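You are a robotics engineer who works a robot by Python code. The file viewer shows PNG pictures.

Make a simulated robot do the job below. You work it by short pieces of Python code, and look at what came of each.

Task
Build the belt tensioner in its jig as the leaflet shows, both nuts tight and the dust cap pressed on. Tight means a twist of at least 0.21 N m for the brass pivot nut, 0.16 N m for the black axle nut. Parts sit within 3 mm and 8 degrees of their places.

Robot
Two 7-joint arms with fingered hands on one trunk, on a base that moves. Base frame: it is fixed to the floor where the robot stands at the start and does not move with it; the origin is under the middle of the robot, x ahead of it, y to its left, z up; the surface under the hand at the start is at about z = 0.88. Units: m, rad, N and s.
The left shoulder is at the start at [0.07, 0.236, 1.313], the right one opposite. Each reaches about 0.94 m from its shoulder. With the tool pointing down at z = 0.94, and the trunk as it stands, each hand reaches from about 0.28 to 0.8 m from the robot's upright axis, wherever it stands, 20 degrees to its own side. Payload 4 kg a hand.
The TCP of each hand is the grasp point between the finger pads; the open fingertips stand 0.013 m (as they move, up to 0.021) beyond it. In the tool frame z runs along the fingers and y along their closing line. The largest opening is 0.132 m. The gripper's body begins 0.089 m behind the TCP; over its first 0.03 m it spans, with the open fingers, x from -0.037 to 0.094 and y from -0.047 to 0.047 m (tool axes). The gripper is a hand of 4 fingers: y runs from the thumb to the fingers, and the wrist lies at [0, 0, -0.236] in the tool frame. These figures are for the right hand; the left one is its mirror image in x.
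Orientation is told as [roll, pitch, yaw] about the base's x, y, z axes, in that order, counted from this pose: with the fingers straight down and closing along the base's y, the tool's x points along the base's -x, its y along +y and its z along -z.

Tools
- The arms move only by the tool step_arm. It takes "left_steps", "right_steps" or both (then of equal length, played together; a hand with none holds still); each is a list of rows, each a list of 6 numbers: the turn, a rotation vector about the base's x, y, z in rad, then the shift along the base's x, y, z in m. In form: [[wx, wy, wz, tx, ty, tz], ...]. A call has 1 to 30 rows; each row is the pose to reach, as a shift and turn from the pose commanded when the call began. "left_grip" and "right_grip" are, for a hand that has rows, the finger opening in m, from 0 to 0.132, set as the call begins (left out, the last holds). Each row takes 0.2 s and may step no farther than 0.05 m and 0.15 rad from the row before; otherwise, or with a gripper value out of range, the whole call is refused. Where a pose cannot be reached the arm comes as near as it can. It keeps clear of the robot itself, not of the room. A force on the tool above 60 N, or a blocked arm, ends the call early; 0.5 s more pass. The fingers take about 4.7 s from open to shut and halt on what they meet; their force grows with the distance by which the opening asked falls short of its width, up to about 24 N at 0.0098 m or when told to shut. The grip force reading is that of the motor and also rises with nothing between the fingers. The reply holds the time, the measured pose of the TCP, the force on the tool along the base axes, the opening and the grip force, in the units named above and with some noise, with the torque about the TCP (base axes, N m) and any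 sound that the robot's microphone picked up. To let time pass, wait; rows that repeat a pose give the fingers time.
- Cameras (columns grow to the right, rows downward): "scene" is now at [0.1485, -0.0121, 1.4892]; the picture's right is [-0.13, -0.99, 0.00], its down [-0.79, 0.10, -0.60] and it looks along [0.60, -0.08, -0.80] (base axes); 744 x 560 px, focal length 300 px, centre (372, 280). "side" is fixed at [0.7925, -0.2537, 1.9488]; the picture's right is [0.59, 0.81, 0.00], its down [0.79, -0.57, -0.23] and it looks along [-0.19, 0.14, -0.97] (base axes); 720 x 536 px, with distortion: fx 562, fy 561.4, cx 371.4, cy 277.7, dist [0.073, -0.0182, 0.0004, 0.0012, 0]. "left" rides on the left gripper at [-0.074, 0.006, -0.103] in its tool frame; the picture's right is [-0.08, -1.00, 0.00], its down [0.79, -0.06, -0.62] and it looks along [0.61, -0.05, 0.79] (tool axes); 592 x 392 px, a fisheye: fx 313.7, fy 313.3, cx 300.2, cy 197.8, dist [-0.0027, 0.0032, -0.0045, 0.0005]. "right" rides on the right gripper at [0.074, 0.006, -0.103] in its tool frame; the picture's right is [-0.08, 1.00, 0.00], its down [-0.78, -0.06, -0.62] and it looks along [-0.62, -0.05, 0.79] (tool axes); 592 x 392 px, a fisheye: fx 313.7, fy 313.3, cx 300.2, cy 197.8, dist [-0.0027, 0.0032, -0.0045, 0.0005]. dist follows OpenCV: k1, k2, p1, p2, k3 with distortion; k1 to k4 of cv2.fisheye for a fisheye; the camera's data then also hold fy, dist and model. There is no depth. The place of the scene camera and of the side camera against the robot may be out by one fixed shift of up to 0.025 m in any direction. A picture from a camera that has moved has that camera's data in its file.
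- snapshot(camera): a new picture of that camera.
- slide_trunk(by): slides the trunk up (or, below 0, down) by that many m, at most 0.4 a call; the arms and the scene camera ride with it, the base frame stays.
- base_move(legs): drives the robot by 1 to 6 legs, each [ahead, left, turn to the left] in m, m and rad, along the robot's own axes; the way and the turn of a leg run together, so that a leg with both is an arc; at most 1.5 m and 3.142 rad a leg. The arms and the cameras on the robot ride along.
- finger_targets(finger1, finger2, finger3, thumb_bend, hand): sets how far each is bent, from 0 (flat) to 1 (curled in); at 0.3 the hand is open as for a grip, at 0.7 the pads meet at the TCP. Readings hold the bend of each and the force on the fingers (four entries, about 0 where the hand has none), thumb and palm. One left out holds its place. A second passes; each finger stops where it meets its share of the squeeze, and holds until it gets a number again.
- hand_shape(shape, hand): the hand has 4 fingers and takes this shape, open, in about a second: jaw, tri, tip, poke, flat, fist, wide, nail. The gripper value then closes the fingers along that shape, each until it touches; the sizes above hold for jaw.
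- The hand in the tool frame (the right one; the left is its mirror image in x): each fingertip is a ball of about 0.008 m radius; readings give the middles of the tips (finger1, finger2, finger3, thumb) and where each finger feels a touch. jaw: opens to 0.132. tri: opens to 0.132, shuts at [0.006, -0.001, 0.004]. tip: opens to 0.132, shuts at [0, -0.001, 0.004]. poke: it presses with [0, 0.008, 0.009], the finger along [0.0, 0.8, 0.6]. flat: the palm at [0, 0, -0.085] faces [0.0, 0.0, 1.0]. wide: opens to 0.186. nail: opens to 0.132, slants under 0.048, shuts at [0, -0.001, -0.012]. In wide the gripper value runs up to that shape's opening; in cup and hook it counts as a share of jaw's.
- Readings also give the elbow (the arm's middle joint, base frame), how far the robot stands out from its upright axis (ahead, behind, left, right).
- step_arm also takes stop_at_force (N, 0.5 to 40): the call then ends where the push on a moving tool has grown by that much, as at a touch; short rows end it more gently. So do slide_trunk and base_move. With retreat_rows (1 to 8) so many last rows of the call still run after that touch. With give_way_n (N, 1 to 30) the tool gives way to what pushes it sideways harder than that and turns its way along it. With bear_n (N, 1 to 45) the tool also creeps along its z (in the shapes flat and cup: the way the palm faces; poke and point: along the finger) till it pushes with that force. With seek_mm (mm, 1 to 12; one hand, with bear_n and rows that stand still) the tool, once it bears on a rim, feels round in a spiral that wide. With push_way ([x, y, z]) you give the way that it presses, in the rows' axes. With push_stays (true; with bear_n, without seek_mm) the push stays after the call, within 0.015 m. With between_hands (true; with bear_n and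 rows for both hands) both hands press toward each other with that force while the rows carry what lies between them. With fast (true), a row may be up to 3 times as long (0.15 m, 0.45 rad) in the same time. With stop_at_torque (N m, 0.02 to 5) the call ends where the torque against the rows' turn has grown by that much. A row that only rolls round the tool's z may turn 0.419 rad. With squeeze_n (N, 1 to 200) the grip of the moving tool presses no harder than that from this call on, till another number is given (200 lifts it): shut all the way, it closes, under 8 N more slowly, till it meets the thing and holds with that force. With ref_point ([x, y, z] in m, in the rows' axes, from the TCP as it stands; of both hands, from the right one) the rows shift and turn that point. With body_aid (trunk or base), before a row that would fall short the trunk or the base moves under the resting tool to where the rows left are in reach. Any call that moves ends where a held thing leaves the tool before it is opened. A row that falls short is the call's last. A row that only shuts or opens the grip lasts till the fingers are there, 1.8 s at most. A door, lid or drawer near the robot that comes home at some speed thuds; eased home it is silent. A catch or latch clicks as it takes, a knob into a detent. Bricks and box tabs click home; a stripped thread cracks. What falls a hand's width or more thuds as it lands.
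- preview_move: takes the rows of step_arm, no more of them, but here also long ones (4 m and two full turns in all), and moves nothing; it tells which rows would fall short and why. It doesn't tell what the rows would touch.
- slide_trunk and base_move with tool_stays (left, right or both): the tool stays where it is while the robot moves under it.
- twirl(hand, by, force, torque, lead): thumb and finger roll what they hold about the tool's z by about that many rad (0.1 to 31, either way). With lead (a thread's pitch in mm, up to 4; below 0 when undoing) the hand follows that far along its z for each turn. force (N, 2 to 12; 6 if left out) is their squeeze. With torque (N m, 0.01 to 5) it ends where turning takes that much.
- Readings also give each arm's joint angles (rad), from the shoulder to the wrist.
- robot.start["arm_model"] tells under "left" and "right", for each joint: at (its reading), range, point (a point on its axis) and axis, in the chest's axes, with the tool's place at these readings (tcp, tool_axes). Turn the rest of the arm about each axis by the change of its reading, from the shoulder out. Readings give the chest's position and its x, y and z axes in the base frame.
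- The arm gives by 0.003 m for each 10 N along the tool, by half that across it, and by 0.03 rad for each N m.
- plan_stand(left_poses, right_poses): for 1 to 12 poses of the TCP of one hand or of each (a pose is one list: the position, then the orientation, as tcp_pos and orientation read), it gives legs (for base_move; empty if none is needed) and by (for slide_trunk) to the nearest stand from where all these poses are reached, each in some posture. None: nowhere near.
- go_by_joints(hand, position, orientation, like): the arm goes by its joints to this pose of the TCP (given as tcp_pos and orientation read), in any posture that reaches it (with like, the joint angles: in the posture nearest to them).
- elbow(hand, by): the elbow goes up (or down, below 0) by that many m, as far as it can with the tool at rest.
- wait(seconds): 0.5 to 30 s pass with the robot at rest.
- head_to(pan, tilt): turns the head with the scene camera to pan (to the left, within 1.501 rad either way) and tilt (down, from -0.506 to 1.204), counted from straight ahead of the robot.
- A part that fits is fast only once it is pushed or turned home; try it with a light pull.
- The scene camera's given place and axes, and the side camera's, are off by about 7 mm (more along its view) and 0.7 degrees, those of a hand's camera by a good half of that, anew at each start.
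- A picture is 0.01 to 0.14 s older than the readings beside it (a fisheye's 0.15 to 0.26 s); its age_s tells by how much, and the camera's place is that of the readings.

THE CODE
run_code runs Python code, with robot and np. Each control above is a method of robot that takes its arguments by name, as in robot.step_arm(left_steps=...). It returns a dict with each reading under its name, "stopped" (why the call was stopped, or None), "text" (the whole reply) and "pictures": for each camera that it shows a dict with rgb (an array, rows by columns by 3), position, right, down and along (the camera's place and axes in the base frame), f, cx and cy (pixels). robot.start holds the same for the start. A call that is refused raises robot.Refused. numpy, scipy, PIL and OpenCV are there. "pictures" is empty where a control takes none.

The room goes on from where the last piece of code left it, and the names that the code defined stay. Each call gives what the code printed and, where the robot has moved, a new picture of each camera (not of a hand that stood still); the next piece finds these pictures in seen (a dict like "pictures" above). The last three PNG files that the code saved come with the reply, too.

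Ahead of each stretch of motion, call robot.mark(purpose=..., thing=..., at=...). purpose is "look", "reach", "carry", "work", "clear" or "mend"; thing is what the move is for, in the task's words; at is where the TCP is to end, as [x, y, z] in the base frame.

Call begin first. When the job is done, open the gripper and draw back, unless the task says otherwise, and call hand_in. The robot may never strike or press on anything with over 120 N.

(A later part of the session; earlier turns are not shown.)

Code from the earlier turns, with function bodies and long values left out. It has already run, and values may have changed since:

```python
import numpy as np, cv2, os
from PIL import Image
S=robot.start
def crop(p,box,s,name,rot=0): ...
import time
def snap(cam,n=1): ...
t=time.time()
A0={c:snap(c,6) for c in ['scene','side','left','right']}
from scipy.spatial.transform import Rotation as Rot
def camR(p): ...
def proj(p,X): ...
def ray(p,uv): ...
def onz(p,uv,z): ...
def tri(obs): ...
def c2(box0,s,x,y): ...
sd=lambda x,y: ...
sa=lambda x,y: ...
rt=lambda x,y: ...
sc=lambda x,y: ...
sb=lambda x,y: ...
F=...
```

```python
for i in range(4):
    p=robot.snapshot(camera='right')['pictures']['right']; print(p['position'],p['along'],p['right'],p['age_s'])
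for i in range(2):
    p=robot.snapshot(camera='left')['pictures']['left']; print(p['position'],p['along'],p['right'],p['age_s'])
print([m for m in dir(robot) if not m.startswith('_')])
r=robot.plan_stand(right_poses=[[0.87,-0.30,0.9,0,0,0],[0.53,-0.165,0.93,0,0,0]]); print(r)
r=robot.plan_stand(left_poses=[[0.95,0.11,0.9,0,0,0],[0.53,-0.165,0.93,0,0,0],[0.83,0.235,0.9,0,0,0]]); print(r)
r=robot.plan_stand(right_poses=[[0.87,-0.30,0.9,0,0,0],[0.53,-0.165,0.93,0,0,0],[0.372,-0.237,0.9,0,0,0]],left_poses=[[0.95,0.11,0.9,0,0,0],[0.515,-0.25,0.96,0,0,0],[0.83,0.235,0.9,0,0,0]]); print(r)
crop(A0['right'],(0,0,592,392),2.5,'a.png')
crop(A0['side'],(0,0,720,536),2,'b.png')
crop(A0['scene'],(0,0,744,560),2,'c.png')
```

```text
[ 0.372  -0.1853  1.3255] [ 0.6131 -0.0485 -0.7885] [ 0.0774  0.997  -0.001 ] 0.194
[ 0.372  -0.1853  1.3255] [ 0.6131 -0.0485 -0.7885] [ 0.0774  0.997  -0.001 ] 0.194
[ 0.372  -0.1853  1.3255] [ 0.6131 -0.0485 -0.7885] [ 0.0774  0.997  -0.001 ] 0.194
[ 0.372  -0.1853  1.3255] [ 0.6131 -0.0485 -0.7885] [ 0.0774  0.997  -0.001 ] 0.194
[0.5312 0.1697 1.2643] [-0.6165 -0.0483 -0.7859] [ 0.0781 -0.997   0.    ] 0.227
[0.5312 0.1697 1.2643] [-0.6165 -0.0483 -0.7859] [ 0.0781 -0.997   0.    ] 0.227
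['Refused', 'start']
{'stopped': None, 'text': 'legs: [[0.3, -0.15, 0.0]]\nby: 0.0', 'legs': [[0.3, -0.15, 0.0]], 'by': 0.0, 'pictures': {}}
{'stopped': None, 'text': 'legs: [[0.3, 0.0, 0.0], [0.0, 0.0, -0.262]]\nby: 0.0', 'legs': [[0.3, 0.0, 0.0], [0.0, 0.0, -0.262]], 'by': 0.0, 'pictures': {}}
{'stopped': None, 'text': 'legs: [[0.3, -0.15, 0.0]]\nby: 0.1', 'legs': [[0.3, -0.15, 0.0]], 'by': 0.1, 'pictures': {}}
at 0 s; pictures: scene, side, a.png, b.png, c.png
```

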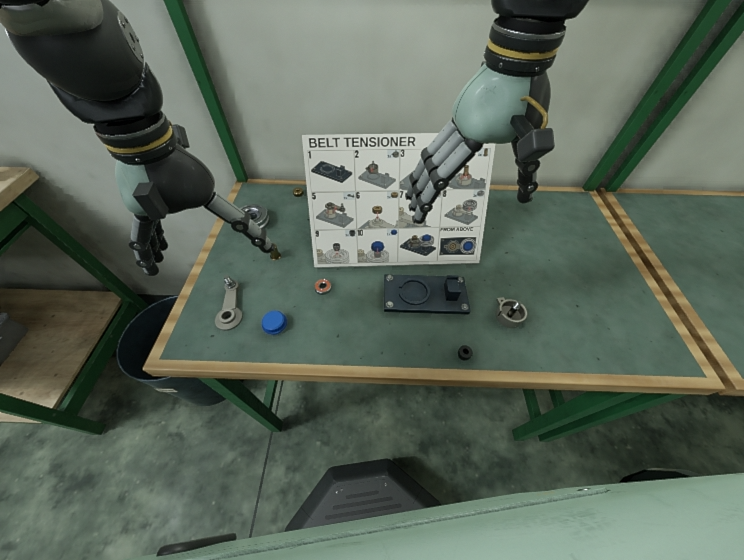

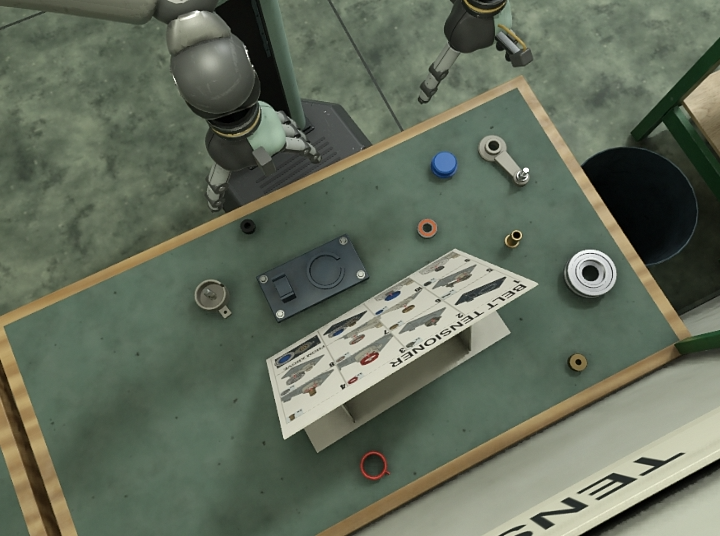

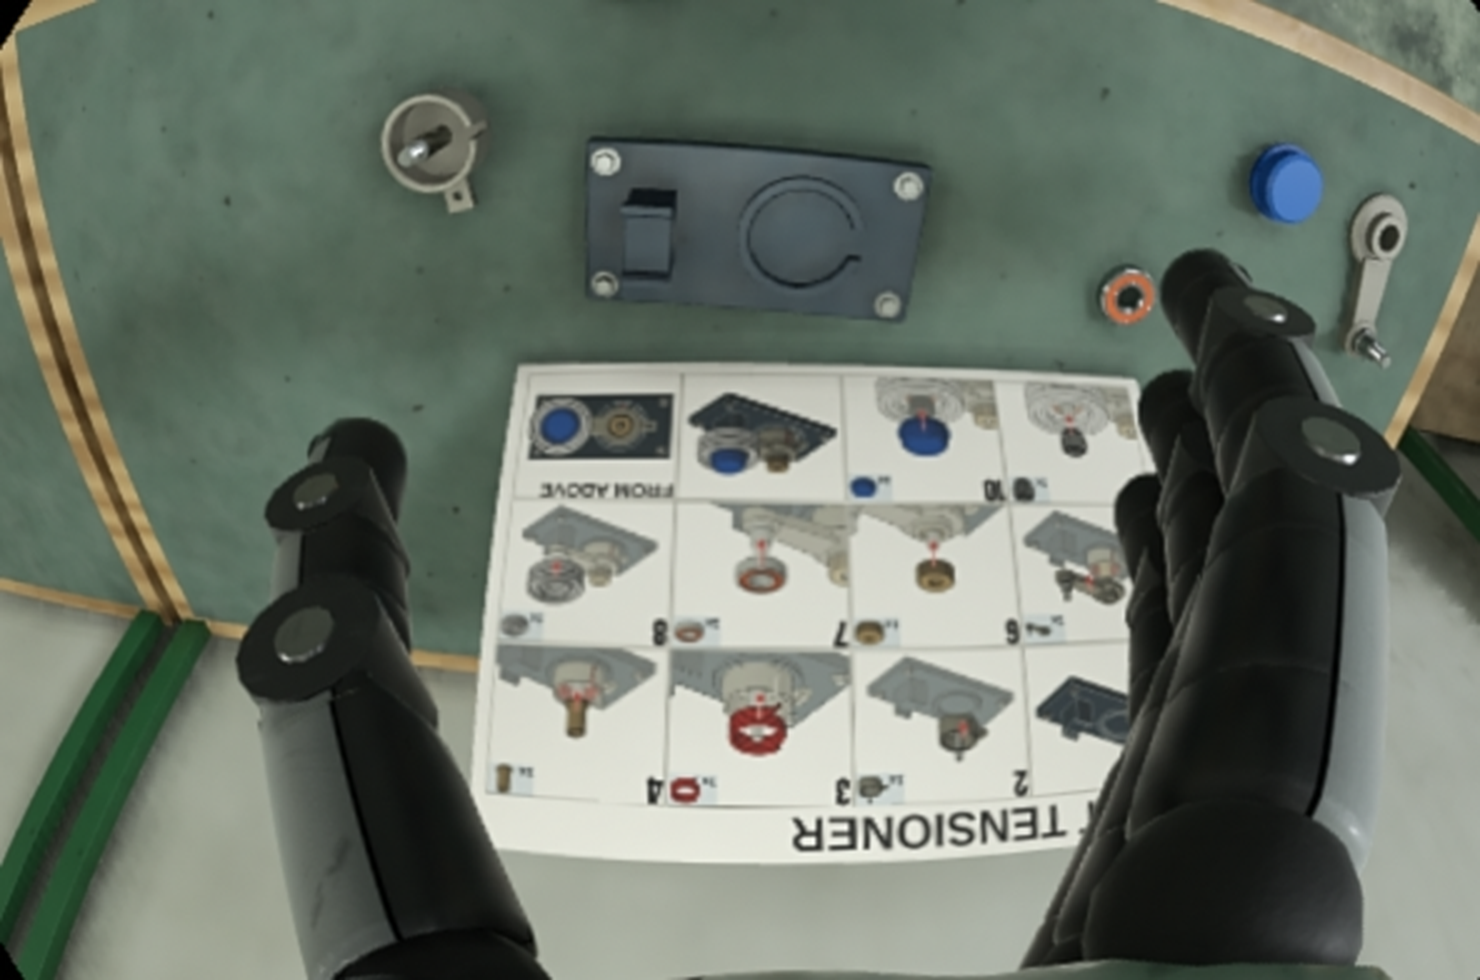

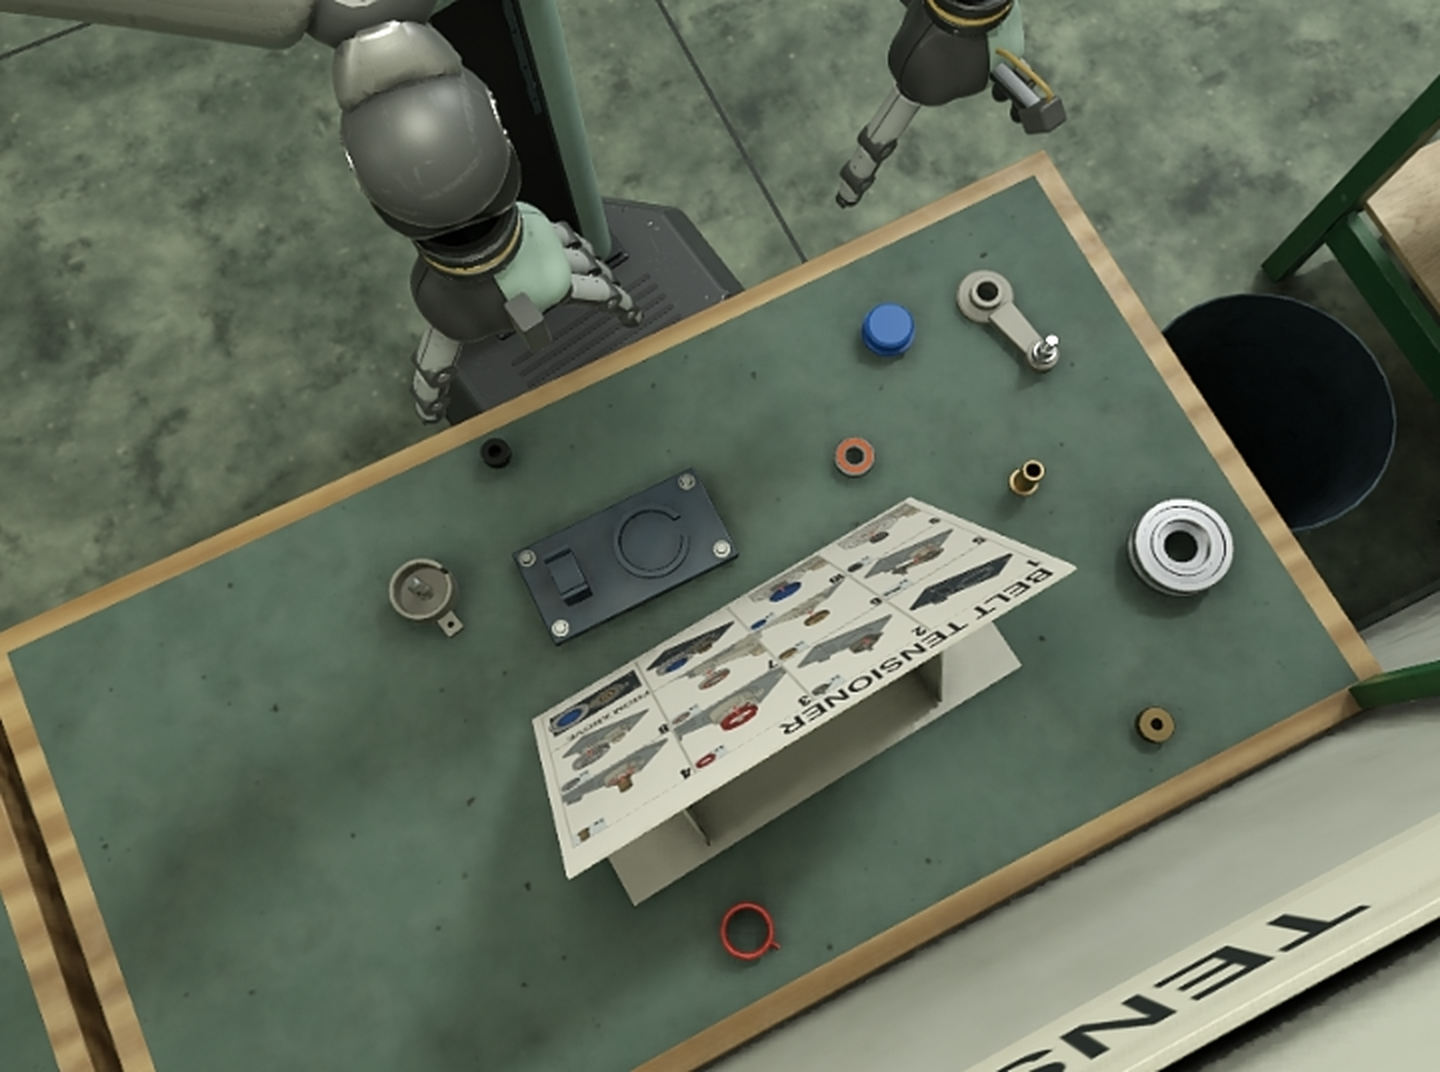

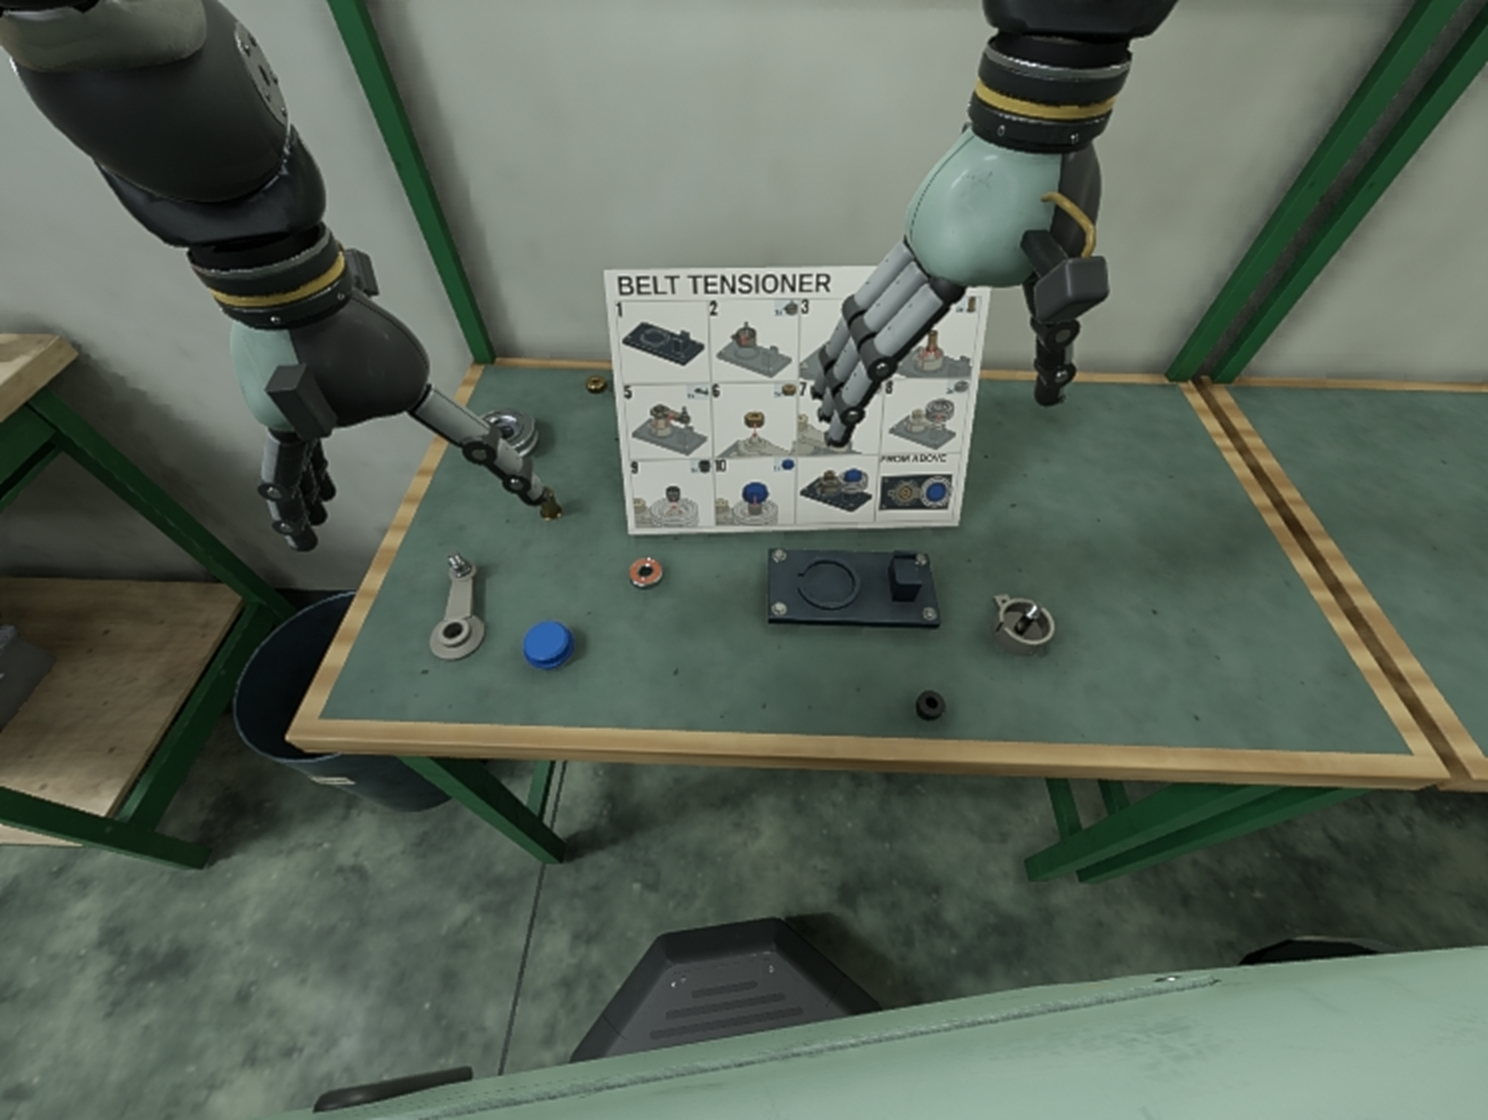

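```python
from scipy import ndimage as ndi
def ortho(p,x0,x1,y0,y1,z,res=0.001):
    xs=np.arange(x1,x0,-res); ys=np.arange(y1,y0,-res)
    Y,X=np.meshgrid(ys,xs)
    uv=proj(p,np.stack([X.ravel(),Y.ravel(),np.full(X.size,z)],1))-0.5
    return cv2.remap(p['rgb'],uv[:,0].reshape(X.shape).astype(np.float32),uv[:,1].reshape(X.shape).astype(np.float32),cv2.INTER_CUBIC)
def specks(p,sig=1.0,thr=0.025):
    im=p['rgb'].astype(float); g=np.log(im.mean(2)+8)
    d=ndi.gaussian_filter(g,sig*2.5)-ndi.gaussian_filter(g,sig)
    b=ndi.gaussian_filter(im,(1.5,1.5,0))
    green=(b[...,1]>b[...,0]*1.07)&(b[...,1]<b[...,0]*1.5)&(b[...,1]>40)&(b[...,1]<170)
    green=ndi.binary_erosion(ndi.binary_closing(green,iterations=2),iterations=int(3+2*sig))
    mx=(d==ndi.maximum_filter(d,int(4*sig)|1))&(d>thr)&green
    out=[]
    for r,c in zip(*np.nonzero(mx)):
        dxx=d[r,c+1]+d[r,c-1]-2*d[r,c]; dyy=d[r+1,c]+d[r-1,c]-2*d[r,c]; dxy=(d[r+1,c+1]+d[r-1,c-1]-d[r+1,c-1]-d[r-1,c+1])/4
        H=np.array([[dxx,dxy],[dxy,dyy]]); ev=np.linalg.eigvalsh(H)
        if ev[1]>0.2*ev[0]: continue
        o=-np.linalg.solve(H,[(d[r,c+1]-d[r,c-1])/2,(d[r+1,c]-d[r-1,c])/2])
        out.append([c+0.5+o[0],r+0.5+o[1],d[r,c]])
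    return np.array(out).reshape(-1,3)
ims=[]
for c in ['side','scene','right','left']:
    o=ortho(A0[c],0.25,1.05,-0.75,0.35,0.88,0.0013).copy()
    s=specks(A0[c],0.8,0.015)
    X=onz(A0[c],s[:,:2],0.88)
    for x in X: cv2.circle(o,(int((0.35-x[1])/0.0013),int((1.05-x[0])/0.0013)),6,(255,0,0),1) if abs(x).max()<3 else None
    ims.append(o); print(c,len(s))
Image.fromarray(np.vstack([np.hstack(ims[:2]),np.hstack(ims[2:])])).save('a.png')
a=robot.snapshot(camera='right')['pictures']['right']['rgb'].astype(float); print((a-A0['right']['rgb']).std())
```

```text
side 1446
scene 1454
right 165
left 1036
4.05193825621865
at 0 s; pictures: a.png
```

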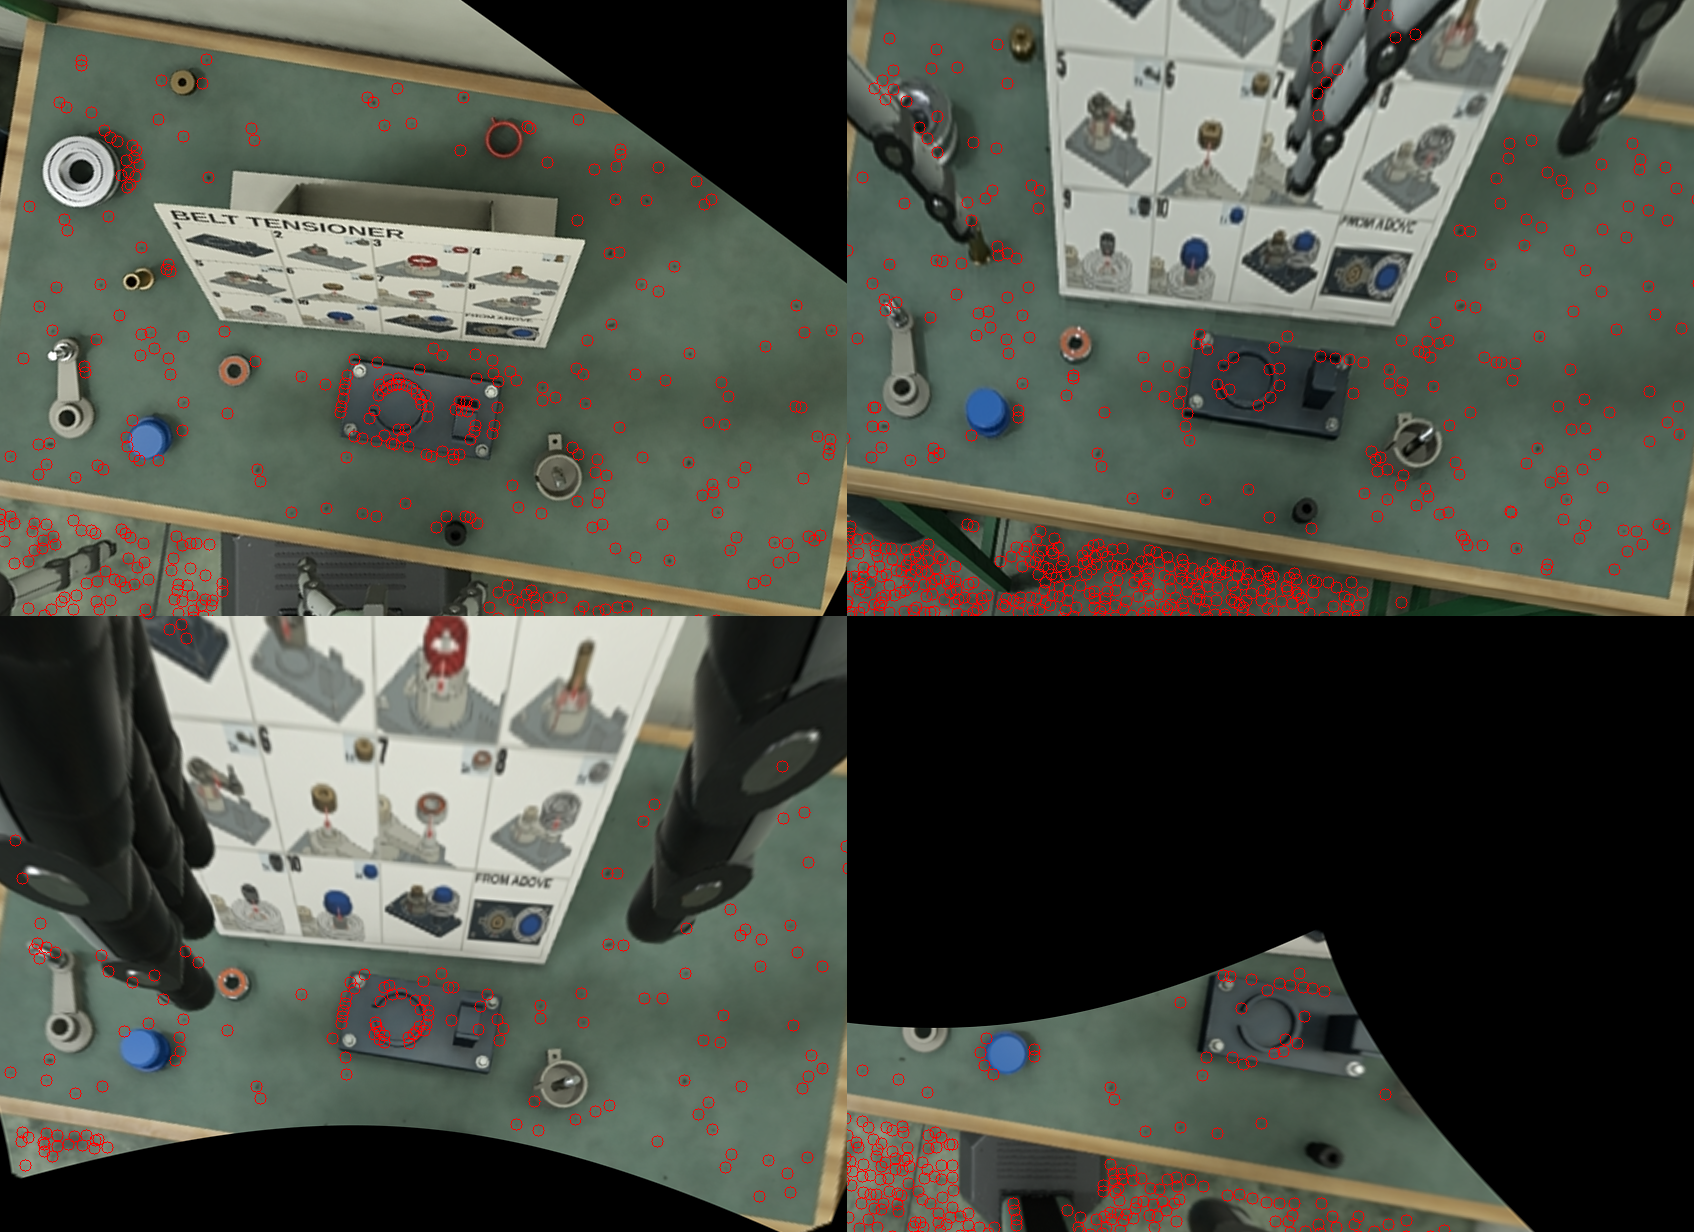

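```python
from matplotlib.path import Path as MPath
```

```text
Traceback (most recent call last):
  File "code7", line 2, in <module>
    from matplotlib.path import Path as MPath
ModuleNotFoundError: No module named 'matplotlib'
at 0 s; pictures: none, as the robot has not moved
```

```python
from scipy.spatial import cKDTree
from scipy.sparse import lil_matrix
R0=np.diag([-1.,1,-1])
def oriR(o): return Rot.from_euler('xyz',o).as_matrix()@R0
def Rori(R): return Rot.from_matrix(R@R0.T).as_euler('xyz')
CAL={c:np.zeros(6) for c in ['side','scene','left','right']}
G=dict(zt=0.88)
V={}   # views
def corr(p,m,e=None):
    q=dict(p); R=camR(p)
    pos=p['position']+R@m[:3]; R=R@Rot.from_rotvec(m[3:]).as_matrix()
    if e is not None: pos=pos+e[:3]; R=Rot.from_rotvec(e[3:]).as_matrix()@R
    q.update(position=pos,right=R[:,0],down=R[:,1],along=R[:,2]); return q
def C(n,own=True):
    v=V[n]; return corr(v['p'],CAL[v['cam']],v['e'] if own else None)
MAT=np.array([[1.01,0.27],[0.87,-0.80],[0.275,-0.70],[0.445,0.34]],np.float32)
KEEP=[np.array([[0.60,-0.085],[0.475,-0.07],[0.44,-0.305],[0.57,-0.325]],np.float32)]
def find_specks(n,thr=0.02):
    p=C(n); res=0.0005; x0,x1,y0,y1=0.26,1.03,-0.8,0.36
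    q=dict(p); o=ortho(q,x0,x1,y0,y1,G['zt'],res).astype(np.float32)
    g=np.log(o.mean(2)+8)
    d=cv2.GaussianBlur(g,(0,0),8)-cv2.GaussianBlur(g,(0,0),2.6)
    b=cv2.GaussianBlur(o,(0,0),3)
    green=(b[...,1]>b[...,0]*1.12)&(b[...,1]<b[...,0]*1.5)&(b[...,1]>b[...,2]*1.04)&(b[...,1]>42)&(b[...,1]<175)
    green=cv2.erode(green.astype(np.uint8),cv2.getStructuringElement(cv2.MORPH_ELLIPSE,(33,33)))>0
    mx=(d==cv2.dilate(d,np.ones((13,13))))&(d>thr)&green
    mx[:3]=mx[-3:]=False; mx[:,:3]=mx[:,-3:]=False
    out=[]
    for r,c in zip(*np.nonzero(mx)):
        dxx=d[r,c+1]+d[r,c-1]-2*d[r,c]; dyy=d[r+1,c]+d[r-1,c]-2*d[r,c]; dxy=(d[r+1,c+1]+d[r-1,c-1]-d[r+1,c-1]-d[r-1,c+1])/4
        H=np.array([[dxx,dxy],[dxy,dyy]]); ev=np.linalg.eigvalsh(H)
        if ev[1]>0.25*ev[0]: continue
        f=-np.linalg.solve(H,[(d[r,c+1]-d[r,c-1])/2,(d[r+1,c]-d[r-1,c])/2])
        X=(float(x1-(r+f[1])*res),float(y1-(c+f[0])*res))
        if cv2.pointPolygonTest(MAT,X,False)<0 or any(cv2.pointPolygonTest(k,X,False)>0 for k in KEEP): continue
        out.append([*proj(p,[*X,G['zt']])[0],d[r,c]])
    V[n]['sp']=np.array(out).reshape(-1,3)
def addview(n,cam,p,rd=None,sp=(0.0004,0.001),det=True):
    V[n]=dict(cam=cam,p=p,e=np.zeros(6),obs={},rd=rd,sig=sp,sp=np.zeros((0,3)))
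    if det: find_specks(n)
LM={}
def BA(rad=0.003,names=None,verbose=True):
    names=names or list(V)
    pts=[];
    for n in names:
        s=V[n]['sp']
        if len(s) and rad>0:
            X=np.atleast_2d(onz(C(n),s[:,:2],G['zt']))
            pts+=[(n,s[i,:2],X[i,:2],s[i,2]) for i in range(len(s))]
    tracks=[]
    if pts:
        T=cKDTree([p[2] for p in pts]); used=set()
        for i in np.argsort([-p[3] for p in pts]):
            if i in used: continue
            nb=sorted([j for j in T.query_ball_point(pts[i][2],rad) if j not in used],key=lambda j:np.linalg.norm(pts[j][2]-pts[i][2]))
            t={}
            for j in nb:
                if pts[j][0] not in t and pts[j][3]>0.3*pts[i][3]: t[pts[j][0]]=j
            used|=set(nb)
            if len(t)>1: tracks.append(t)
    ln=[k for k in sorted({k for n in names for k in V[n]['obs']}) if sum(k in V[n]['obs'] for n in names)>1]
    cams=list(CAL); nv=len(names); o_v=25; o_t=o_v+6*nv; o_l=o_t+2*len(tracks)
    x0=np.concatenate([*[CAL[c] for c in cams],[G['zt']],*[V[n]['e'] for n in names],*[np.mean([pts[j][2] for j in t.values()],0) for t in tracks],*[tri([(C(n),V[n]['obs'][k]) for n in names if k in V[n]['obs']])[0] for k in ln]])
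    per=[]
    for n in names:
        ti=[i for i,t in enumerate(tracks) if n in t]; li=[i for i,k in enumerate(ln) if k in V[n]['obs']]
        uv=np.array([pts[tracks[i][n]][1] for i in ti]+[V[n]['obs'][ln[i]] for i in li]).reshape(-1,2)
        per.append((np.array(ti,int),np.array(li,int),uv))
    def world(x,vi):
        ti,li,uv=per[vi]
        return np.vstack([np.c_[x[o_t:o_l].reshape(-1,2)[ti],np.full(len(ti),x[24])],x[o_l:].reshape(-1,3)[li]])
    wts=[]
    for vi,n in enumerate(names):
        dist=np.linalg.norm(world(x0,vi)-V[n]['p']['position'],axis=1)
        wts.append(1/np.hypot(0.3,0.00015*V[n]['p']['f']/dist))
    def fun(x,split=False):
        out=[]
        for vi,n in enumerate(names):
            ci=cams.index(V[n]['cam']); e=x[o_v+6*vi:o_v+6*vi+6]
            q=corr(V[n]['p'],x[6*ci:6*ci+6],e); X=world(x,vi)
            r=(proj(q,X)-per[vi][2])*wts[vi][:,None] if len(X) else np.zeros((0,2))
            if split: out.append(r/wts[vi][:,None]); continue
            m=np.maximum(np.linalg.norm(r,axis=1),1e-9)[:,None]; r=r/m*np.sqrt(4*np.log1p(m**2/4))
            sg=V[n]['sig']; sg=np.array([sg[0]]*3+[sg[1]]*3) if len(sg)==2 else np.array(sg)
            out+=[r.ravel(),e/sg]
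        if split: return out
        out.append(x[:24]/np.array(([0.015]*3+[0.01]*3)*2+([0.003]*3+[0.006]*3)*2)); out.append([(x[24]-G.get('z0',0.88))/G.get('zs',0.003)])
        return np.concatenate(out)
    J=lil_matrix((len(fun(x0)),len(x0)),dtype=int); r=0
    for vi,n in enumerate(names):
        ti,li,uv=per[vi]; ci=cams.index(V[n]['cam']); m=2*len(uv)
        J[r:r+m,6*ci:6*ci+6]=1; J[r:r+m,24]=1; J[r:r+m+6,o_v+6*vi:o_v+6*vi+6]=1
        for k,i in enumerate(ti): J[r+2*k:r+2*k+2,o_t+2*i:o_t+2*i+2]=1
        for k,i in enumerate(li): J[r+2*(k+len(ti)):r+2*(k+len(ti))+2,o_l+3*i:o_l+3*i+3]=1
        r+=m+6
    for i in range(25): J[r+i,i]=1
    from scipy.optimize._numdiff import approx_derivative,group_columns
    J=J.tocsr(); grp=group_columns(J); x=x0.copy(); f=fun(x); lam=1e-6
    for it in range(40):
        Jm=approx_derivative(fun,x,method='2-point',abs_step=1e-7,sparsity=(J,grp),f0=f); H=(Jm.T@Jm).toarray(); g=Jm.T@f
        for k in range(8):
            dx=-np.linalg.solve(H+lam*np.diag(np.diag(H))+1e-6*np.eye(len(x)),g); f2=fun(x+dx)
            if f2@f2<f@f: lam/=5; break
            lam*=10
        else: break
        done=f@f-f2@f2<0.01; x+=dx; f=f2
        if done: break
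    sdv=np.sqrt(np.diag(np.linalg.inv(H+1e-6*np.eye(len(x)))))
    for ci,c in enumerate(cams): CAL[c]=x[6*ci:6*ci+6].copy()
    G['zt']=x[24]; G['sp']=x[o_t:o_l].reshape(-1,2)
    for vi,n in enumerate(names): V[n]['e']=x[o_v+6*vi:o_v+6*vi+6].copy()
    for i,k in enumerate(ln): LM[k]=x[o_l+3*i:o_l+3*i+3].copy()
    if verbose:
        for ci,c in enumerate(cams): print(c,np.round(CAL[c]*1000,1),'+-',np.round(sdv[6*ci:6*ci+6]*1000,1))
        print('zt',round(G['zt'],4),'+-',round(sdv[24],4),'tracks',len(tracks))
        for n,r in zip(names,fun(x,True)): print(' ',n,len(r),'med px',np.round(np.median(np.linalg.norm(r,axis=1)),2) if len(r) else None,np.round(V[n]['e']*1000,1))
for c in A0: addview(c+'0',c,A0[c],rd={k:v for k,v in S.items() if k!='pictures'}); print(c,len(V[c+'0']['sp']))
for k,o in F.items():
    for c,uv in o.items(): V[c+'0']['obs'][k]=np.array(uv,float)
V['left0']['obs'].update(bFL=np.array([531,14.5]),bNL=np.array([511.5,63]),bNR=np.array([578,107.]),blk=np.array([544.5,159.]),cap=np.array([318.5,30.]))
V['right0']['obs'].update(hub=np.array([1388,237])/2.5,cap=np.array([1290,187])/2.5,bear=np.array([1128,297])/2.5,lfBL=np.array([1137,378])/2.5)
BA(0); BA(0.004); BA(0.002)
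for k,v in LM.items(): print(k,v)
```

```text
scene 139
side 130
left 14
right 48
side [-7.1 -6.8  9.7 -4.7  4.1  2.9] +- [6.  6.5 7.5 5.8 5.6 3.9]
scene [ 7.8 12.6  9.9 -7.8  5.3 -4.4] +- [3.4 4.8 3.9 5.9 4.6 4.1]
left [-1.1 -0.9  1.2  0.2 -3.7 -4.9] +- [2.7 2.5 2.4 5.1 4.4 4.3]
right [-0.7  2.1 -1.4 -1.2 -2.2 -0. ] +- [2.7 2.5 2.3 4.8 4.  4. ]
zt 0.88 +- 0.003 tracks 0
  scene0 17 med px 0.13 [-0.  -0.  -0.  -0.1  0.1  0. ]
  side0 17 med px 0.08 [-0.  -0.  -0.  -0.  -0.1 -0. ]
  left0 5 med px 0.13 [-0.   0.  -0.   0.2  0.   0. ]
  right0 12 med px 0.14 [ 0.  -0.   0.  -0.1 -0.  -0. ]
side [-5.7 -0.3  3.7 -1.4  2.9  4.9] +- [3.6 3.7 5.7 2.6 2.7 3.6]
scene [ 6.6 12.2  8.2 -7.6  8.  -0.9] +- [2.6 2.4 3.4 2.2 2.7 3. ]
left [-2.1 -2.   3.1  3.3 -0.1 -5.3] +- [2.4 2.2 2.2 4.6 3.2 3.3]
right [-1.5  2.6 -1.6 -1.5 -4.3  0.2] +- [2.4 2.2 2.2 2.2 2.5 2.9]
zt 0.8815 +- 0.0025 tracks 60
  scene0 57 med px 0.17 [-0.  -0.  -0.  -0.1  0.1 -0. ]
  side0 69 med px 0.1 [-0.  -0.  -0.   0.  -0.  -0.1]
  left0 13 med px 0.11 [-0.   0.  -0.1  0.1 -0.1  0.1]
  right0 50 med px 0.11 [ 0.  -0.   0.1 -0.1 -0.  -0.1]
side [-1.6  3.5  2.7  1.6 -1.1  6. ] +- [3.  3.4 5.7 2.3 2.  3.5]
scene [ 5.5 11.2  8.1 -9.4  9.8 -1. ] +- [2.5 2.2 3.3 1.5 2.5 3. ]
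left [-1.7 -1.3  3.6  5.8 -0.4 -6.1] +- [2.4 2.1 2.1 3.4 2.9 3.1]
right [-1.2  3.2 -1.6  0.1 -6.1 -0.1] +- [2.4 2.1 2.2 1.6 2.4 2.9]
zt 0.8811 +- 0.0025 tracks 69
  scene0 81 med px 0.15 [-0.  -0.  -0.  -0.1  0.1 -0.1]
  side0 82 med px 0.09 [ 0.  -0.  -0.  -0.   0.  -0.1]
  left0 18 med px 0.12 [-0.   0.  -0.1  0.1 -0.2  0.1]
  right0 54 med px 0.12 [ 0.  -0.   0.1 -0.1  0.  -0.1]
bFL [ 0.5717 -0.122   0.8967]
bFR [ 0.544  -0.2902  0.8972]
bNL [ 0.4967 -0.1097  0.8968]
bNR [ 0.4692 -0.2775  0.8969]
bear [0.5716 0.039  0.891 ]
blk [ 0.3631 -0.2432  0.9028]
brass [0.941  0.1025 0.8939]
cap [0.4864 0.1488 0.8997]
ear [ 0.4777 -0.3719  0.8898]
hub [0.5137 0.2508 0.8975]
lfBL [0.6361 0.0594 0.8852]
lfTL [0.7881 0.045  1.145 ]
spot1 [ 0.5451 -0.3573  0.8812]
spot2 [ 0.456  -0.1039  0.8818]
spot3 [ 0.5235 -0.413   0.8824]
spot4 [0.4756 0.2806 0.8815]
spot5 [0.8192 0.0728 0.8825]
at 0 s; pictures: none, as the robot has not moved
```

```python
def circ(c,r,a0=0,a1=360,n=72,R=None):
    a=np.radians(np.linspace(a0,a1,n)); P_=np.stack([r*np.cos(a),r*np.sin(a),0*a],1)
    return np.asarray(c,float)+(P_ if R is None else P_@R.T)
def show(p,X,half,curves=(),size=600,gain=1.0,gamma=1.0):
    if isinstance(p,str): p=C(p)
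    X=np.asarray(X,float)
    if len(X)==3: c=proj(p,X)[0]; h=half*p['f']/np.linalg.norm(X-p['position'])
    else: c=X; h=half
    s=size/(2*h); o=c-h
    M=np.array([[s,0,(0.5-o[0])*s-0.5],[0,s,(0.5-o[1])*s-0.5]])
    im=np.clip(255*(p['rgb']/255.*gain)**gamma,0,255).astype(np.uint8)
    im=cv2.warpAffine(im,M,(size,size),flags=cv2.INTER_CUBIC)
    cols=[(255,0,255),(0,255,255),(255,255,0),(0,255,0),(255,128,0)]
    for i,cv in enumerate(curves):
        for q in (proj(p,cv)-o)*s-0.5: cv2.circle(im,(int(round(q[0]*16)),int(round(q[1]*16))),12,cols[i%5],-1,cv2.LINE_AA,4)
    show.last=(o,s)
    return im
def save(ims,name='a.png',cols=3):
    if not isinstance(ims,list): ims=[ims]
    cols=min(cols,len(ims))
    while len(ims)%cols: ims=ims+[0*ims[0]]
    Image.fromarray(np.vstack([np.hstack(ims[i:i+cols]) for i in range(0,len(ims),cols)])).save(name)
def line(a,b,n=12): return np.linspace(np.asarray(a,float),np.asarray(b,float),n)
T=lambda **o: tri([(C(k),np.array(v,float)) for k,v in o.items()])
print('rim',T(side0=sd(242,567),right0=rt(1311,495),scene0=sc(1147,405)))
print('stud top',T(side0=sd(222,548),right0=rt(1362,456),scene0=sc(1185,348)))
print('ring top',T(side0=sd(932,420),right0=rt(420,267),scene0=sc(354,248)))
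print('cradle wall near-left',T(side0=sd(690,444),right0=rt(728,340),scene0=sc(634,255)))
print('plate corner NR',T(side0=sd(519,461),right0=rt(926,492),scene0=sc(802,408)))
print('axle top',T(side0=sa(629,300),scene0=sb(251,822),right0=(1383/2.5,358/2.5)))
print('bush top',T(side0=sa(583,626),scene0=sb(622,570)))
print('pulley top',T(side0=sa(958,814),scene0=sb(463,315)))
print('leaf TR',T(side0=(284,439),right0=(470/2.5,835/2.5)), onz(C('side0'),(284,439),1.145))
zt=G['zt']
print('leaf BR',onz(C('side0'),(266,360),zt+0.003),'foot',onz(C('side0'),[(318,452),(510,332)],zt+0.004))
print('spring',onz(C('side0'),(345+458/16,440+405/16),0.9))
print('table corners',onz(C('side0'),[(521,75),(692,340),(319,535),(0,316)],zt))
for z in (1.4,1.5,1.6,1.7): print('sign',z,onz(C('side0'),[(482,535),(719,410),(555,535),(719,448)],z).round(2).tolist())
jc=np.mean([LM[k] for k in ['bFL','bFR','bNL','bNR']],0); ju=(LM['bFL']+LM['bNL']-LM['bFR']-LM['bNR']); ju[2]=0; ju/=np.linalg.norm(ju); print(jc,np.degrees(np.arctan2(ju[1],ju[0])))
```

```text
rim (array([ 0.4387, -0.3743,  0.9093]), [array([-0.1, -0. ]), array([-0.1,  0.1]), array([-0.1,  0. ])])
stud top (array([ 0.4399, -0.3737,  0.9385]), [array([-0.7,  0.2]), array([ 0.9, -0.6]), array([-0. , -0.4])])
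ring top (array([ 0.5247, -0.1727,  0.8985]), [array([-0.1,  0.1]), array([ 0.3, -0.2]), array([ 0.1, -0.1])])
cradle wall near-left (array([ 0.493 , -0.2404,  0.9271]), [array([-0.5, -0.1]), array([-0. ,  0.8]), array([-0.4,  0.3])])
plate corner NR (array([ 0.4573, -0.2861,  0.8961]), [array([0.2, 0. ]), array([-0.3, -0.4]), array([-0.1, -0.1])])
axle top (array([0.598 , 0.2544, 0.9237]), [array([-0.3,  0.4]), array([-0.2,  0.1]), array([0.3, 0.1])])
bush top (array([0.6893, 0.1575, 0.9196]), [array([-0.4,  0.3]), array([-0.4, -0.1])])
pulley top (array([0.8278, 0.2239, 0.9111]), [array([-1.1,  0.7]), array([-0.9, -0.2])])
leaf TR (array([ 0.7489, -0.3751,  1.1393]), [array([-0.1,  0. ]), array([0.1, 0. ])]) [ 0.7493 -0.3742  1.145 ]
leaf BR [ 0.5976 -0.3606  0.8841] foot [[ 0.7895 -0.3757  0.8851]
 [ 0.826   0.0402  0.8851]]
spring [ 0.8656 -0.3078  0.9   ]
table corners [[ 0.4179  0.4044  0.8811]
 [ 1.0327  0.3009  0.8811]
 [ 0.902  -0.452   0.8811]
 [ 0.2337 -0.712   0.8811]]
sign 1.4 [[0.93, -0.24, 1.4], [0.98, 0.0, 1.4], [0.97, -0.19, 1.4], [1.0, -0.02, 1.4]]
sign 1.5 [[0.91, -0.24, 1.5], [0.94, -0.04, 1.5], [0.94, -0.2, 1.5], [0.96, -0.06, 1.5]]
sign 1.6 [[0.88, -0.25, 1.6], [0.91, -0.09, 1.6], [0.91, -0.21, 1.6], [0.92, -0.11, 1.6]]
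sign 1.7 [[0.86, -0.25, 1.7], [0.88, -0.14, 1.7], [0.87, -0.23, 1.7], [0.89, -0.15, 1.7]]
[ 0.5204 -0.1998  0.8969] 80.6693593803607
at 0 s; pictures: none, as the robot has not moved
```

```python
from scipy.spatial.transform import Slerp
RD={k:v for k,v in S.items() if k not in('pictures','arm_model')}
LOG=[]
def upd(r):
    RD.update({k:v for k,v in r.items() if k!='pictures'}); LOG.append(dict(RD)); return r
def pose(h): return np.array(RD[h+'_tcp_pos'],float),oriR(RD[h+'_orientation'])
def st(h):
    print('stopped:',RD['stopped'],'t',RD['time_s'])
    for k in ['tcp_pos','orientation','contact_force','wrist_torque','finger_gap','gripper_force','finger forces','fingertips','bend','joint angles','elbow']:
        print(' ',k,np.array(RD[h+'_'+k]).tolist())
def rows_for(h,wps,ori=None,vmax=0.04,wmax=0.13,rot_span=(0,1),blend=0.04,nmin=2,start=None):
    p0,Rc=start or pose(h)
    Wp=np.vstack([p0,np.atleast_2d(np.array(wps,float))])
    path=[Wp[0]]
    for i in range(1,len(Wp)-1):
        a,b,c=Wp[i-1],Wp[i],Wp[i+1]; la,lc=np.linalg.norm(b-a),np.linalg.norm(c-b)
        da=min(blend,la*0.5); dc=min(blend,lc*0.5)
        A=b+(a-b)/la*da; B=b+(c-b)/lc*dc
        path+=[(1-t)**2*A+2*t*(1-t)*b+t*t*B for t in np.linspace(0,1,12)]
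    path=np.array(path+[Wp[-1]]); s=np.r_[0,np.cumsum(np.linalg.norm(np.diff(path,axis=0),axis=1))]; L=max(s[-1],1e-9)
    if ori is None: w=np.zeros(3)
    else:
        if np.isscalar(ori): ori=[0,0,np.radians(ori)]
        Rt=ori if np.shape(ori)==(3,3) else oriR(ori)
        w=Rot.from_matrix(Rt@Rc.T).as_rotvec()
    for n in range(nmin,200):
        k=np.arange(n)+0.5; ramp=min(3.0,n/2); v=np.minimum(1,np.minimum(k,n-k)/ramp); u=np.cumsum(v)/v.sum()
        Pp=np.stack([np.interp(u*L,s,path[:,j]) for j in range(3)],1)-p0
        ur=np.clip((u-rot_span[0])/(rot_span[1]-rot_span[0]),0,1)
        rows=np.c_[ur[:,None]*w,Pp]; d=np.diff(np.vstack([np.zeros(6),rows]),axis=0)
        if np.linalg.norm(d[:,3:],axis=1).max()<=vmax and np.linalg.norm(d[:,:3],axis=1).max()<=wmax: break
    return rows
def move(h,wps,ori=None,grip=None,vmax=0.04,wmax=0.13,rot_span=(0,1),blend=0.04,nmin=2,preview=False,quiet=False,**kw):
    rows=rows_for(h,wps,ori,vmax,wmax,rot_span,blend,nmin)
    assert len(rows)<=30,len(rows)
    a={h+'_steps':rows.round(5).tolist()}
    if preview: r=robot.preview_move(**a); print(len(rows),r['text']); return r
    if grip is not None: a[h+'_grip']=grip
    r=upd(robot.step_arm(**a,**kw))
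    if not quiet: st(h)
    return r
def look(n,cam,k=3,det=True):
    addview(n,cam,snap(cam,k),rd=dict(RD),det=det)
    if cam in('left','right'):
        p,R=pose(cam); q=V[n]['p']; print(n,'cam in tool',R.T@(q['position']-p),R.T@q['along'],R.T@q['right'])
r=move('right',[[0.44,-0.36,1.05],[0.4387,-0.3743,0.975]],-77,preview=True)
robot.mark(purpose='reach',thing='housing',at=[0.4387,-0.3743,0.91])
r=move('right',[[0.44,-0.36,1.05],[0.4387,-0.3743,0.975]],-77,grip=0.08)
print(r['text'])
look('r1','right'); look('side1','side'); look('scene1','scene')
```

```text
14 every row is in reach
right fingertips at the last pose, as now bent (base frame): [[0.503, -0.337, 0.97], [0.508, -0.359, 0.97], [0.513, -0.381, 0.97], [0.363, -0.392, 0.971]]
stopped: None t 3.8
  tcp_pos [0.4362, -0.3741, 0.9759]
  orientation [-0.003, 0.005, -1.341]
  contact_force [0.1, 0.3, -0.2]
  wrist_torque [-0.05, -0.01, 0.02]
  finger_gap 0.0792
  gripper_force 0.0
  finger forces [0.0, 0.0, 0.0, 0.0, 0.0, 0.0]
  fingertips [[0.0229, 0.0475, 0.0049], [0.0, 0.0477, 0.0052], [-0.0237, 0.0469, 0.0049], [0.0007, -0.0501, 0.0032]]
  bend [0.46, 0.46, 0.46, 0.46]
  joint angles [-0.85, 2.1, 0.543, 2.063, -1.082, 0.131, 2.211]
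  elbow [0.2303, -0.5276, 1.4172]
time_s: 3.8
left_tcp_pos: [0.4572, 0.1638, 1.161]
left_orientation: [0.0, 0.001, -0.002]
left_contact_force: [-0.2, 0.4, -0.2]
left_wrist_torque: [-0.04, -0.03, 0.03]
left_finger_gap: 0.132
left_gripper_force: 0.1
left_shape: jaw
left_bend: [0.3, 0.3, 0.3, 0.3]
left_finger forces: [0.0, 0.0, 0.0, 0.0, 0.0, 0.0]
left_fingertips: [[-0.0226, 0.0737, 0.005], [-0.0003, 0.0742, 0.0052], [0.0229, 0.0743, 0.0048], [-0.0002, -0.0752, 0.0041]]
left_joint angles: [2.314, 0.613, -1.991, 2.051, -1.326, 0.541, -1.765]
left_elbow: [0.2999, 0.4101, 1.5077]
right_tcp_pos: [0.4362, -0.3741, 0.9759]
right_orientation: [-0.003, 0.005, -1.341]
right_contact_force: [0.1, 0.3, -0.2]
right_wrist_torque: [-0.05, -0.01, 0.02]
right_finger_gap: 0.0792
right_gripper_force: 0.0
right_shape: jaw
right_bend: [0.46, 0.46, 0.46, 0.46]
right_finger forces: [0.0, 0.0, 0.0, 0.0, 0.0, 0.0]
right_fingertips: [[0.0229, 0.0475, 0.0049], [0.0, 0.0477, 0.0052], [-0.0237, 0.0469, 0.0049], [0.0007, -0.0501, 0.0032]]
right_joint angles: [-0.85, 2.1, 0.543, 2.063, -1.082, 0.131, 2.211]
right_elbow: [0.2303, -0.5276, 1.4172]
right joints allow a turn about the tool's z of: [0.698, -5.411]
trunk travel left (down, up): [-0.792, 0.148]
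robot x, y, heading: [-0.0027, -0.0001, -0.002]
stands out: [0.557, 0.288, 0.487, 0.613]
chest position: [0.0043, 0.0001, 1.3139]
chest axes: [[1.0, 0.0, -0.0032], [0.0, 1.0, 0.0008], [0.0032, -0.0008, 1.0]]
head pan, tilt: [-0.127, 0.92]
r1 cam in tool [ 0.0729  0.0066 -0.1017] [-0.6149 -0.0471  0.7872] [-0.0761  0.9971  0.0001]
at 4 s; pictures: scene, right, side
```

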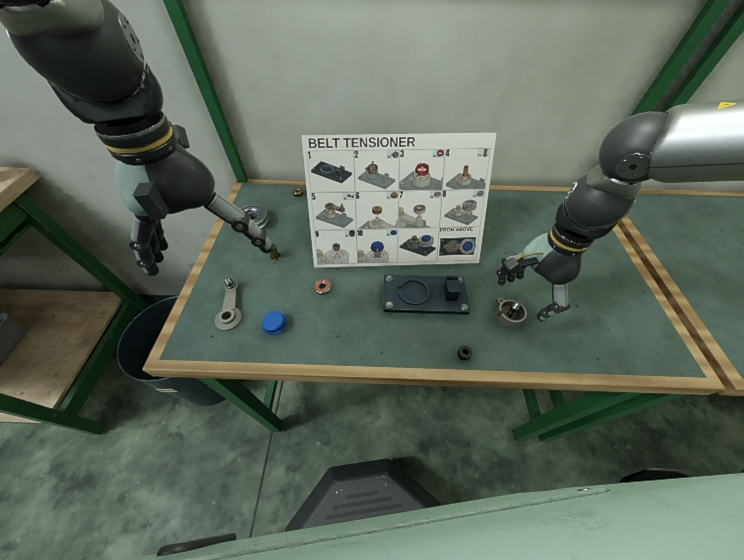

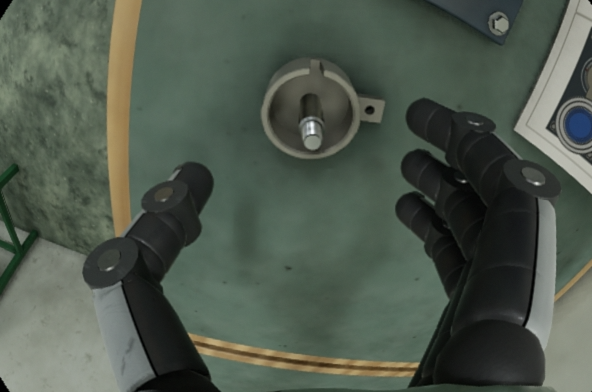

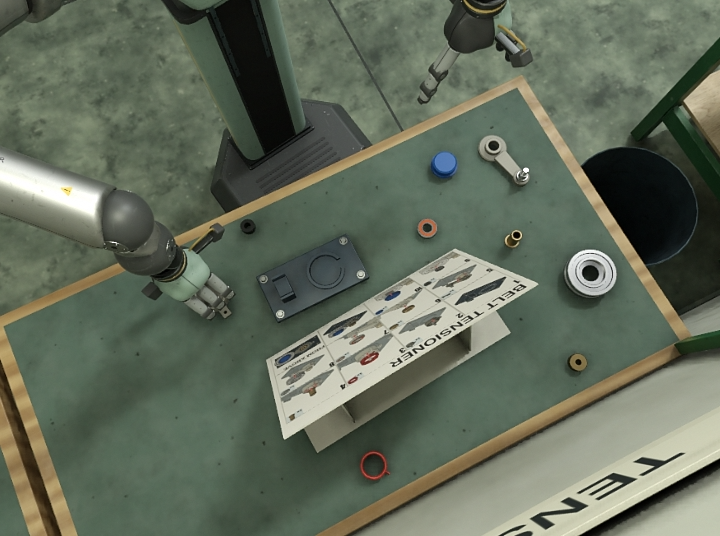

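```python
print(robot.snapshot(camera='left')['pictures']['left']['position'], V['scene1']['p']['position'],V['scene1']['p']['along'])
p,R=pose('right'); print(V['r1']['p']['position']-R@[0.074,0.006,-0.103])
V['side0']['sig']=V['side1']['sig']=(1e-5,1e-5)
hc=np.array([0.4387,-0.3743,0.9093])
tips=[circ(p+R@t,0.008,R=camR(C('r1')),n=24) for t in np.array(RD['right_fingertips'])]
save(show('r1',hc,0.05,[circ(hc,0.029)],size=1000),'a.png'); print(show.last)
save(show('r1',(310,170),150,tips,size=1200),'b.png'); print(show.last)
crop(V['r1']['p'],(470,0,530,50),12,'c.png')
```

```text
[0.532  0.1694 1.2635] [ 0.1486 -0.0132  1.49  ] [ 0.5991 -0.0763 -0.797 ]
[ 0.437  -0.375   0.9745]
(array([222.6896,  30.9026]), np.float64(5.9353957219856825))
(array([160.,  20.]), 4.0)
at 4 s; pictures: a.png, b.png, c.png
```

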